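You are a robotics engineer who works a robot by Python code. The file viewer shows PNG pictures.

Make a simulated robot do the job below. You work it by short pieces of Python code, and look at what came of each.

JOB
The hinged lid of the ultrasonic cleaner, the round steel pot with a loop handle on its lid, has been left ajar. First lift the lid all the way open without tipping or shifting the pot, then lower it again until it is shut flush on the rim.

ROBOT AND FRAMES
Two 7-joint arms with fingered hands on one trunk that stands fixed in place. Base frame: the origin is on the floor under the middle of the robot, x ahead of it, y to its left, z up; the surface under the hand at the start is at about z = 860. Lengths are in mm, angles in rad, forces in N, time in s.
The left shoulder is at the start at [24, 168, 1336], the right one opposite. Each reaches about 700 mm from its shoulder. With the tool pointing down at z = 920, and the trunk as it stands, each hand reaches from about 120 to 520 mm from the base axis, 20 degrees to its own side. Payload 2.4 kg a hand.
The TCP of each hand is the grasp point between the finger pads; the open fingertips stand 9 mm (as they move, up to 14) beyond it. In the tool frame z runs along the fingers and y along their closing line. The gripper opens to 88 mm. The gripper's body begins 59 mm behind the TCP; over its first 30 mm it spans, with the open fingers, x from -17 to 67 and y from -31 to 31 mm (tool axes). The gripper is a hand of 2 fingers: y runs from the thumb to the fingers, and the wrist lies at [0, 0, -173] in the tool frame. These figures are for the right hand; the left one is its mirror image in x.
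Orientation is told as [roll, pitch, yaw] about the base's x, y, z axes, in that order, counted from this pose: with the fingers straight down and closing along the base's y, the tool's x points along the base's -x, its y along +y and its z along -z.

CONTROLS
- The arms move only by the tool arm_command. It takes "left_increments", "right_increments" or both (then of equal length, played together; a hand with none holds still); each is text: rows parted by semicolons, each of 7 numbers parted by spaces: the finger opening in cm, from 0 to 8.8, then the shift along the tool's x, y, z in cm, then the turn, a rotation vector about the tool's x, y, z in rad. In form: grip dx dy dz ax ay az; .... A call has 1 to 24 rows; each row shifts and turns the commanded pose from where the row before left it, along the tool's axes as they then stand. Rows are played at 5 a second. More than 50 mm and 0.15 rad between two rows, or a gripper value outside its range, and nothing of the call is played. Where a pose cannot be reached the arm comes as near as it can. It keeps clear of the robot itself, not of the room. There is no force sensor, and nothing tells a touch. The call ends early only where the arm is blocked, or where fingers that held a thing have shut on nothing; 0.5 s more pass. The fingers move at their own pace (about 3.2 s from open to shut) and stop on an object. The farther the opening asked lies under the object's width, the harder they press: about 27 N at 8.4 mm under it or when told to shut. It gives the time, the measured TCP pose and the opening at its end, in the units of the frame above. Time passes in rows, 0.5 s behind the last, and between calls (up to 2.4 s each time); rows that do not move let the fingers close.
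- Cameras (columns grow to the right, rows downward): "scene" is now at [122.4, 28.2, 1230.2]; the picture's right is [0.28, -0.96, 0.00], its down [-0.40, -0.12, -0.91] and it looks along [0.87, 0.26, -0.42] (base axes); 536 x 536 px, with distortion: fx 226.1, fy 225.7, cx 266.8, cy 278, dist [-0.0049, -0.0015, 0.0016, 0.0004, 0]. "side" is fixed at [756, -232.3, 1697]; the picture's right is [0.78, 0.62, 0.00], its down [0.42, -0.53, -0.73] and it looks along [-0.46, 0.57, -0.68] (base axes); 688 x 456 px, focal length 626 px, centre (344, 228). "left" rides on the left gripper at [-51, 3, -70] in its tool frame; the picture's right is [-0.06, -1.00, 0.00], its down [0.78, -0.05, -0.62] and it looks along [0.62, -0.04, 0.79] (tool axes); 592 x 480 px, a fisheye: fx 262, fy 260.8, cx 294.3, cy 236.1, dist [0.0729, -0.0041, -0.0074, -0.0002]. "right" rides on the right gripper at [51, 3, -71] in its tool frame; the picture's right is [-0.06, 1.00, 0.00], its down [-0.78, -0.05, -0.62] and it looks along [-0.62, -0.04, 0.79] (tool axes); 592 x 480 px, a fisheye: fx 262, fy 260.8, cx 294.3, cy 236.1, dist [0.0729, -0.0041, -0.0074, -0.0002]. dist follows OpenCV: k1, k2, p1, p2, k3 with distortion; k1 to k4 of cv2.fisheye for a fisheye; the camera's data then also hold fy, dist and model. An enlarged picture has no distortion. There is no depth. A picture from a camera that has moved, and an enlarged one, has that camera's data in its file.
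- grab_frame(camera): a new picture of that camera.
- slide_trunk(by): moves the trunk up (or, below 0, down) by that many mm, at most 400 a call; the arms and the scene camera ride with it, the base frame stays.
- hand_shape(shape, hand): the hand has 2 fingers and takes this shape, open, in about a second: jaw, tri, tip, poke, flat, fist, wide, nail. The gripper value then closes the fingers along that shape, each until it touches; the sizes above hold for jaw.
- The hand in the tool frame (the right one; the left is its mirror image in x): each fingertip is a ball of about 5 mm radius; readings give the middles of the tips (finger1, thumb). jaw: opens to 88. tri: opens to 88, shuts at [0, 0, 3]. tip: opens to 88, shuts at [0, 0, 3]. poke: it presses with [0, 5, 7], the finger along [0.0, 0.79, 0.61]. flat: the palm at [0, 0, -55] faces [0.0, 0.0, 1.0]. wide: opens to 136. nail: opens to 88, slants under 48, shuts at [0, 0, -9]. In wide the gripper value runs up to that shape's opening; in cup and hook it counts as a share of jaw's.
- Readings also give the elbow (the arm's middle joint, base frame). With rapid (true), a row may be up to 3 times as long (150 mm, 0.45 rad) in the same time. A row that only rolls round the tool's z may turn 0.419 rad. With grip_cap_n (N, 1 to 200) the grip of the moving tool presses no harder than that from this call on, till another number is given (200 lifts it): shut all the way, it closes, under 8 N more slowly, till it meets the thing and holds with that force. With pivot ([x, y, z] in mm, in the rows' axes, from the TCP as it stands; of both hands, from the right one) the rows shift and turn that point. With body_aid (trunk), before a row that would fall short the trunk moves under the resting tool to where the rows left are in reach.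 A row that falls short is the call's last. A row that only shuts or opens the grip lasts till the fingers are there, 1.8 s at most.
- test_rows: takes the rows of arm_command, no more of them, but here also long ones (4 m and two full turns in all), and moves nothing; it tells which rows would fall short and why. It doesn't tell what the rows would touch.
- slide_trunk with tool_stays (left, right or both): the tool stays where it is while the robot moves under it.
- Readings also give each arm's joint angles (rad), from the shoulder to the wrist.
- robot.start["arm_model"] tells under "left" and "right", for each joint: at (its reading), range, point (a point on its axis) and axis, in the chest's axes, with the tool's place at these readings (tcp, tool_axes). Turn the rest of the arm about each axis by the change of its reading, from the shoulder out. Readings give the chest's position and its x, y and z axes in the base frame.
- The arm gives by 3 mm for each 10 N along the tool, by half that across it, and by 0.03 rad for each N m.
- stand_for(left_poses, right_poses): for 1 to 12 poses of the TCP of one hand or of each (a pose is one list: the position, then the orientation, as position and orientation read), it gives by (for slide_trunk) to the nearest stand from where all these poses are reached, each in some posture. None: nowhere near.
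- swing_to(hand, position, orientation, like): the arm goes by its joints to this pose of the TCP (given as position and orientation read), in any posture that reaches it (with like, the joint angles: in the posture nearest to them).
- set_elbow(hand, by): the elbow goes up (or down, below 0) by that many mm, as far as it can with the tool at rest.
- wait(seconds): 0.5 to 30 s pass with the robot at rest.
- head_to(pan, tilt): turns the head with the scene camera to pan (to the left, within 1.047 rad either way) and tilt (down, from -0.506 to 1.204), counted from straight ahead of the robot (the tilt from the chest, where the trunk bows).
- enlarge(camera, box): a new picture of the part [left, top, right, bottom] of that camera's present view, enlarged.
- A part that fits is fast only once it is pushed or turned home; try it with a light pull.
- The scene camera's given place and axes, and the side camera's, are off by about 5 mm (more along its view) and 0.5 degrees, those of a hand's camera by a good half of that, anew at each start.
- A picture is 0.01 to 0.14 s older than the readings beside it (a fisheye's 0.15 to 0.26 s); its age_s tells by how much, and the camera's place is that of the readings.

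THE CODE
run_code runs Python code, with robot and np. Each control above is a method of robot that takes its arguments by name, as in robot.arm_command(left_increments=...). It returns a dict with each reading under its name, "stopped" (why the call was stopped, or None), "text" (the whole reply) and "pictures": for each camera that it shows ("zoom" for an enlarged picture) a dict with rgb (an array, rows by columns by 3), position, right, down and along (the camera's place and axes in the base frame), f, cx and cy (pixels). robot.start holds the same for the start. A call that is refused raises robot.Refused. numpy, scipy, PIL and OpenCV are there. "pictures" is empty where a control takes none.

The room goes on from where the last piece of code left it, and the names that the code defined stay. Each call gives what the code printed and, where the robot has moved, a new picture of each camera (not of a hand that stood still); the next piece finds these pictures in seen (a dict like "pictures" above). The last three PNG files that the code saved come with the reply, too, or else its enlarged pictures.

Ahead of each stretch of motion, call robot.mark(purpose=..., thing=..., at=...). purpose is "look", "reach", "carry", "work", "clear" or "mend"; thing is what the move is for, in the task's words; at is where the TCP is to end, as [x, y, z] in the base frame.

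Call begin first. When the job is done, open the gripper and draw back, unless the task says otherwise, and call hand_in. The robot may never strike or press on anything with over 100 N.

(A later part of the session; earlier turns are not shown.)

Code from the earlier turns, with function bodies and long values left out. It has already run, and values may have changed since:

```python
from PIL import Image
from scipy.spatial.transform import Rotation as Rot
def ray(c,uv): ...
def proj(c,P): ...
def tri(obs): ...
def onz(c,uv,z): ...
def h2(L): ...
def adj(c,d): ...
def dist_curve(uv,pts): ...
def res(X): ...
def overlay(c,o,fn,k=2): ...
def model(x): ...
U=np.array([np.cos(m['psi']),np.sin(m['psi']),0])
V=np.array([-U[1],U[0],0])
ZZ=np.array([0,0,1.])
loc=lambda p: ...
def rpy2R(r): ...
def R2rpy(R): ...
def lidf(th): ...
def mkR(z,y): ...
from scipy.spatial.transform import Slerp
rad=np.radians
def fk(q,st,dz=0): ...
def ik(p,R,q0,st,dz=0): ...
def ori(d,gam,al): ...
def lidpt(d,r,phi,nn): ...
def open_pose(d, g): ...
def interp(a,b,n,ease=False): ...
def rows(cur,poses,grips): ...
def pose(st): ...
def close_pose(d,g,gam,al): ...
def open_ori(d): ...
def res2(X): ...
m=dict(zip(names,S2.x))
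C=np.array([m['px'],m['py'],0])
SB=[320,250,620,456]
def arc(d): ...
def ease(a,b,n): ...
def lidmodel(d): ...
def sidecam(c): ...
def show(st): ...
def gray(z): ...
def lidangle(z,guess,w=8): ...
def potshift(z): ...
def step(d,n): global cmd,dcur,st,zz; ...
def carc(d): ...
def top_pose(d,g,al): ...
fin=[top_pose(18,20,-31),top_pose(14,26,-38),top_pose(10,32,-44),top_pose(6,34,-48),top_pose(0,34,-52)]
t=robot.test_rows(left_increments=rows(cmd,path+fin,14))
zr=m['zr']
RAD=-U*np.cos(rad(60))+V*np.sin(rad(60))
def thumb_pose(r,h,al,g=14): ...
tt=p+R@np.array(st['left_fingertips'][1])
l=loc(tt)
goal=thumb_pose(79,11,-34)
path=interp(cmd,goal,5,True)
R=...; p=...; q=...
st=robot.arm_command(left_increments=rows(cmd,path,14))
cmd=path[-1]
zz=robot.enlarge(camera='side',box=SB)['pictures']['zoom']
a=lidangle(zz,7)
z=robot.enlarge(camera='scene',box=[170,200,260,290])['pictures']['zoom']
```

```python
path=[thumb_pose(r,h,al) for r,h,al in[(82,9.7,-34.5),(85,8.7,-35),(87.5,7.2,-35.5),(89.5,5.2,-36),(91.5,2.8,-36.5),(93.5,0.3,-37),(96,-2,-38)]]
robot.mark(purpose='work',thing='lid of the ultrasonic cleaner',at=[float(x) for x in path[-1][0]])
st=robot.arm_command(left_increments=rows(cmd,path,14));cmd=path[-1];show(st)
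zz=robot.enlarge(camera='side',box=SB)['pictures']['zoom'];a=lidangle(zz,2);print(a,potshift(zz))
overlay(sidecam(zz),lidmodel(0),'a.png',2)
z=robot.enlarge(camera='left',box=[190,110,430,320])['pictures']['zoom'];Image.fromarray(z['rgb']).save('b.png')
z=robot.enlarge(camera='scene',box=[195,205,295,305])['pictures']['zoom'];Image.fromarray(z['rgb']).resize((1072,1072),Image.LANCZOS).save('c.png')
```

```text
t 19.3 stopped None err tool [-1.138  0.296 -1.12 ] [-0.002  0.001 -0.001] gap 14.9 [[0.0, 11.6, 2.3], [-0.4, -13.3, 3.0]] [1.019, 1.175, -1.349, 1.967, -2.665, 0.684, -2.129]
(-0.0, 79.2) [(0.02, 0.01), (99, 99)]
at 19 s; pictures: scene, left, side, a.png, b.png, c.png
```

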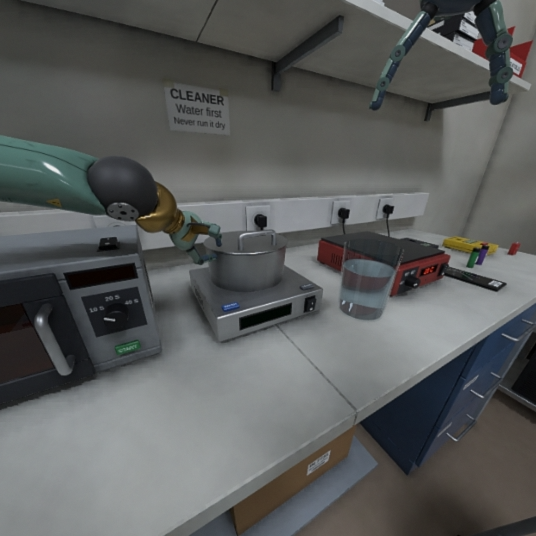

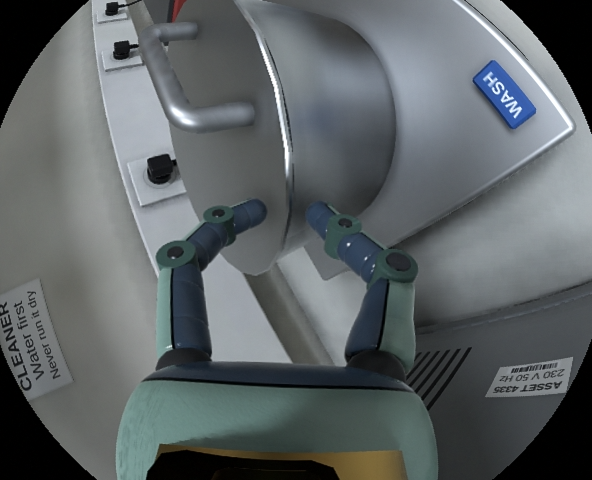

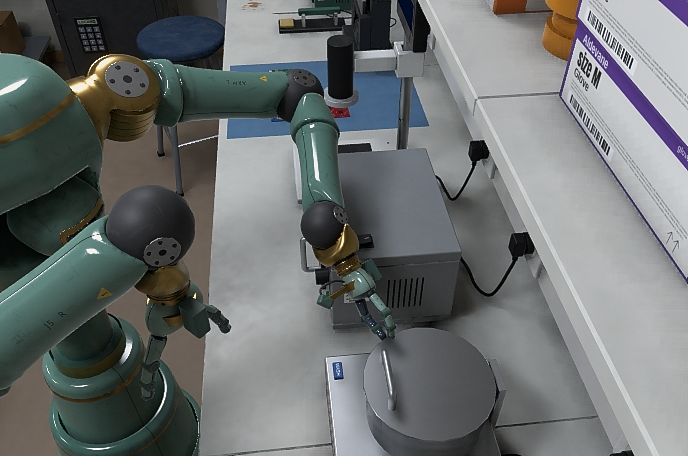

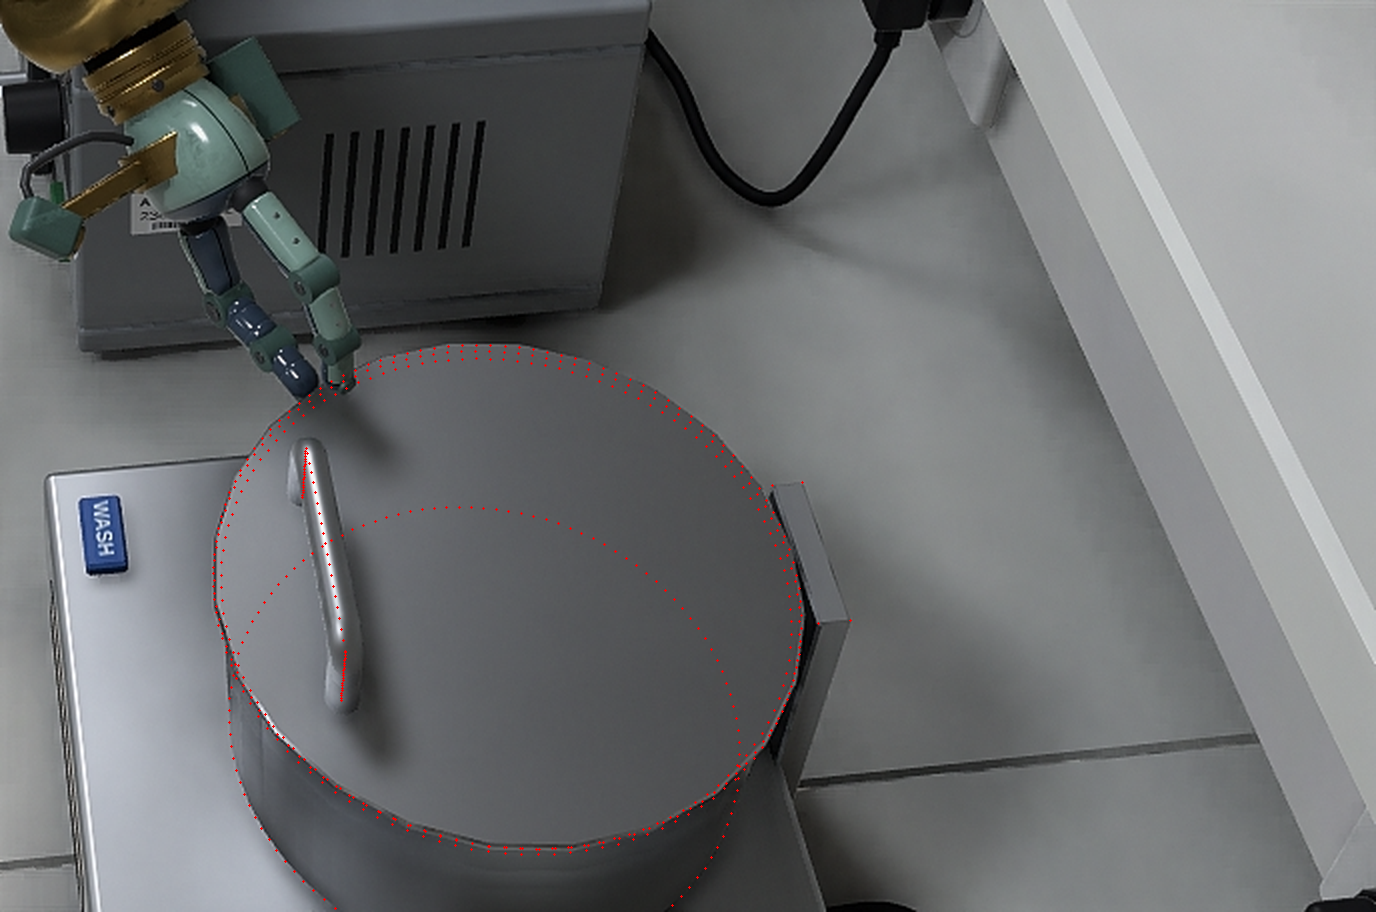

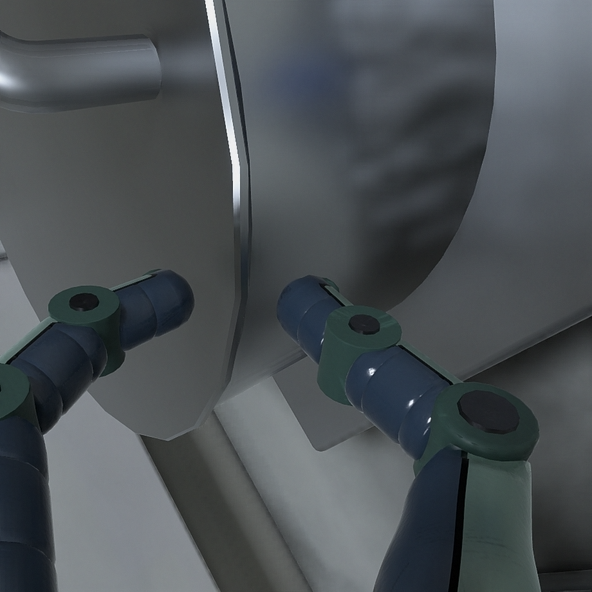

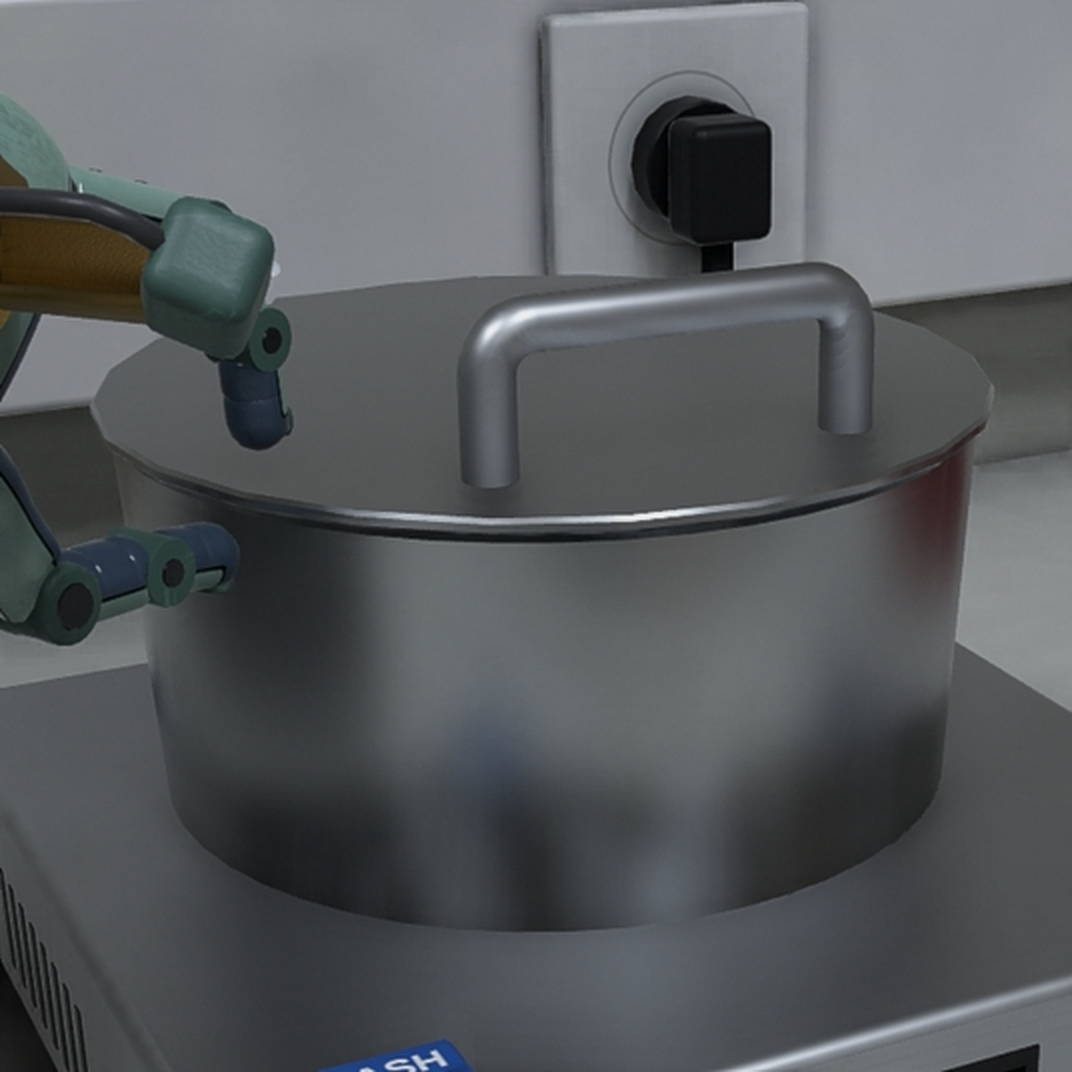

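```python
end=(C-U*90+V*125+ZZ*1110,ori(0,62,-45))
mid=cmd[0]-cmd[1][:,2]*50
sl=Slerp([0,1],Rot.from_matrix([cmd[1],end[1]]))
path=[((1-t)**2*cmd[0]+2*t*(1-t)*mid+t*t*end[0],sl(min(t,1)).as_matrix()) for t in ease(0,1,11)]
rw=rows(cmd,path,np.minimum(np.linspace(22,100,11),88))
t=robot.test_rows(left_increments=rw);print(t['text'])
if 'every row is in reach' in t['text']:
    robot.mark(purpose='clear',thing='lid of the ultrasonic cleaner',at=[float(x) for x in end[0]])
    st=robot.arm_command(left_increments=rw);cmd=path[-1];show(st)
    zz=robot.enlarge(camera='side',box=SB)['pictures']['zoom'];print(lidangle(zz,2),potshift(zz)[0])
    robot.enlarge(camera='scene',box=[175,190,335,350])
    robot.enlarge(camera='right',box=[400,130,540,270])
```

```text
every row is in reach
left fingertips at the last pose, as now bent (base frame): [[409.0, 221.0, 1117.0], [393.0, 226.0, 1099.0]]
t 21.9 stopped None err tool [-0.195  0.488  0.064] [-0.006  0.005 -0.002] gap 87.7 [[-0.5, 48.7, 4.3], [0.5, -50.1, 3.2]] [1.279, 1.417, -1.23, 2.299, -2.098, 0.969, -2.416]
(-0.0, 77.5) (0.02, 0.01)
at 22 s; pictures: scene, left, side, 083_zoom.png, 084_zoom.png, 085_zoom.png
```

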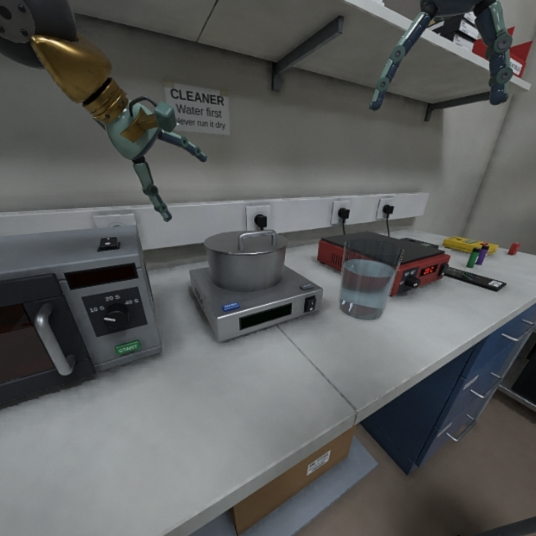

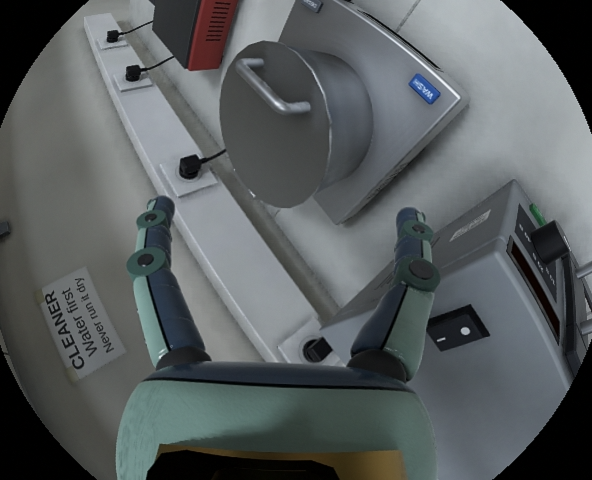

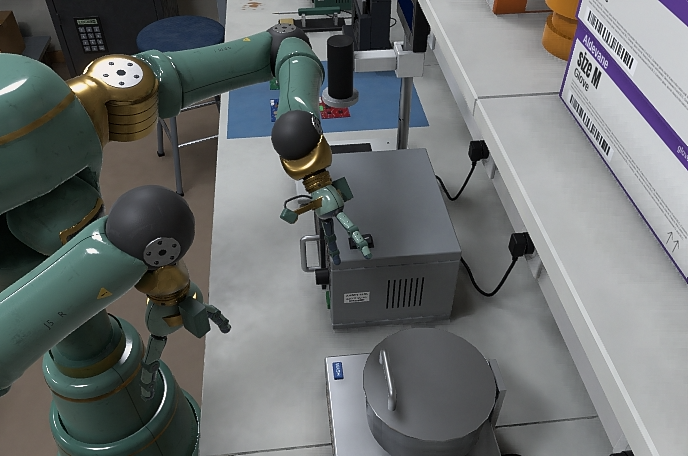

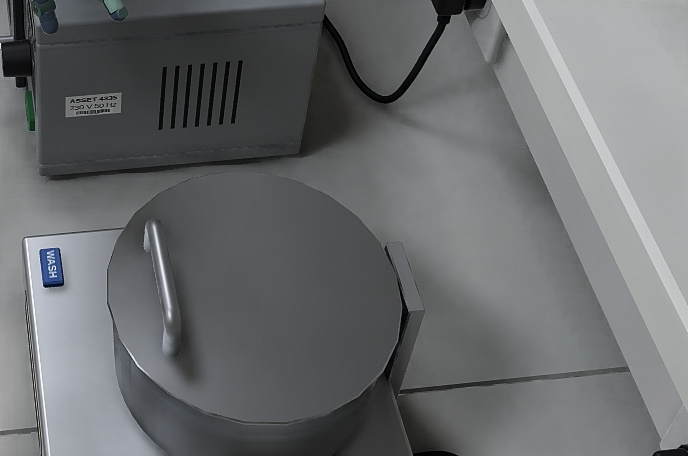

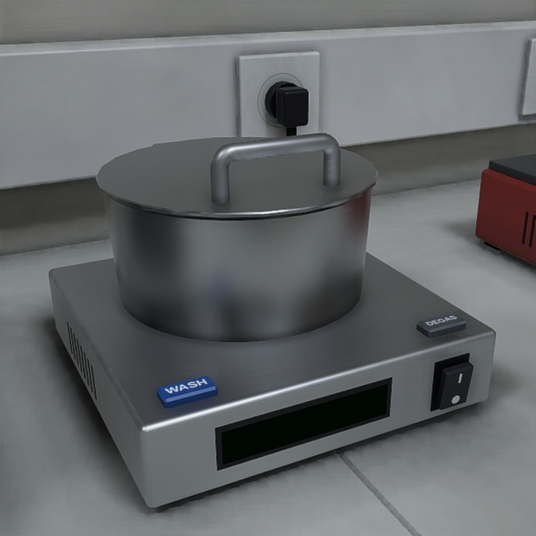

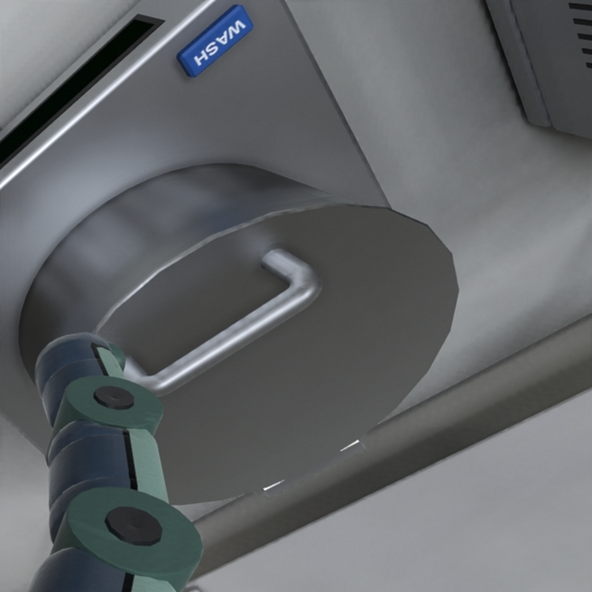

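Request:
hand_in()

```text
Handed in.
```

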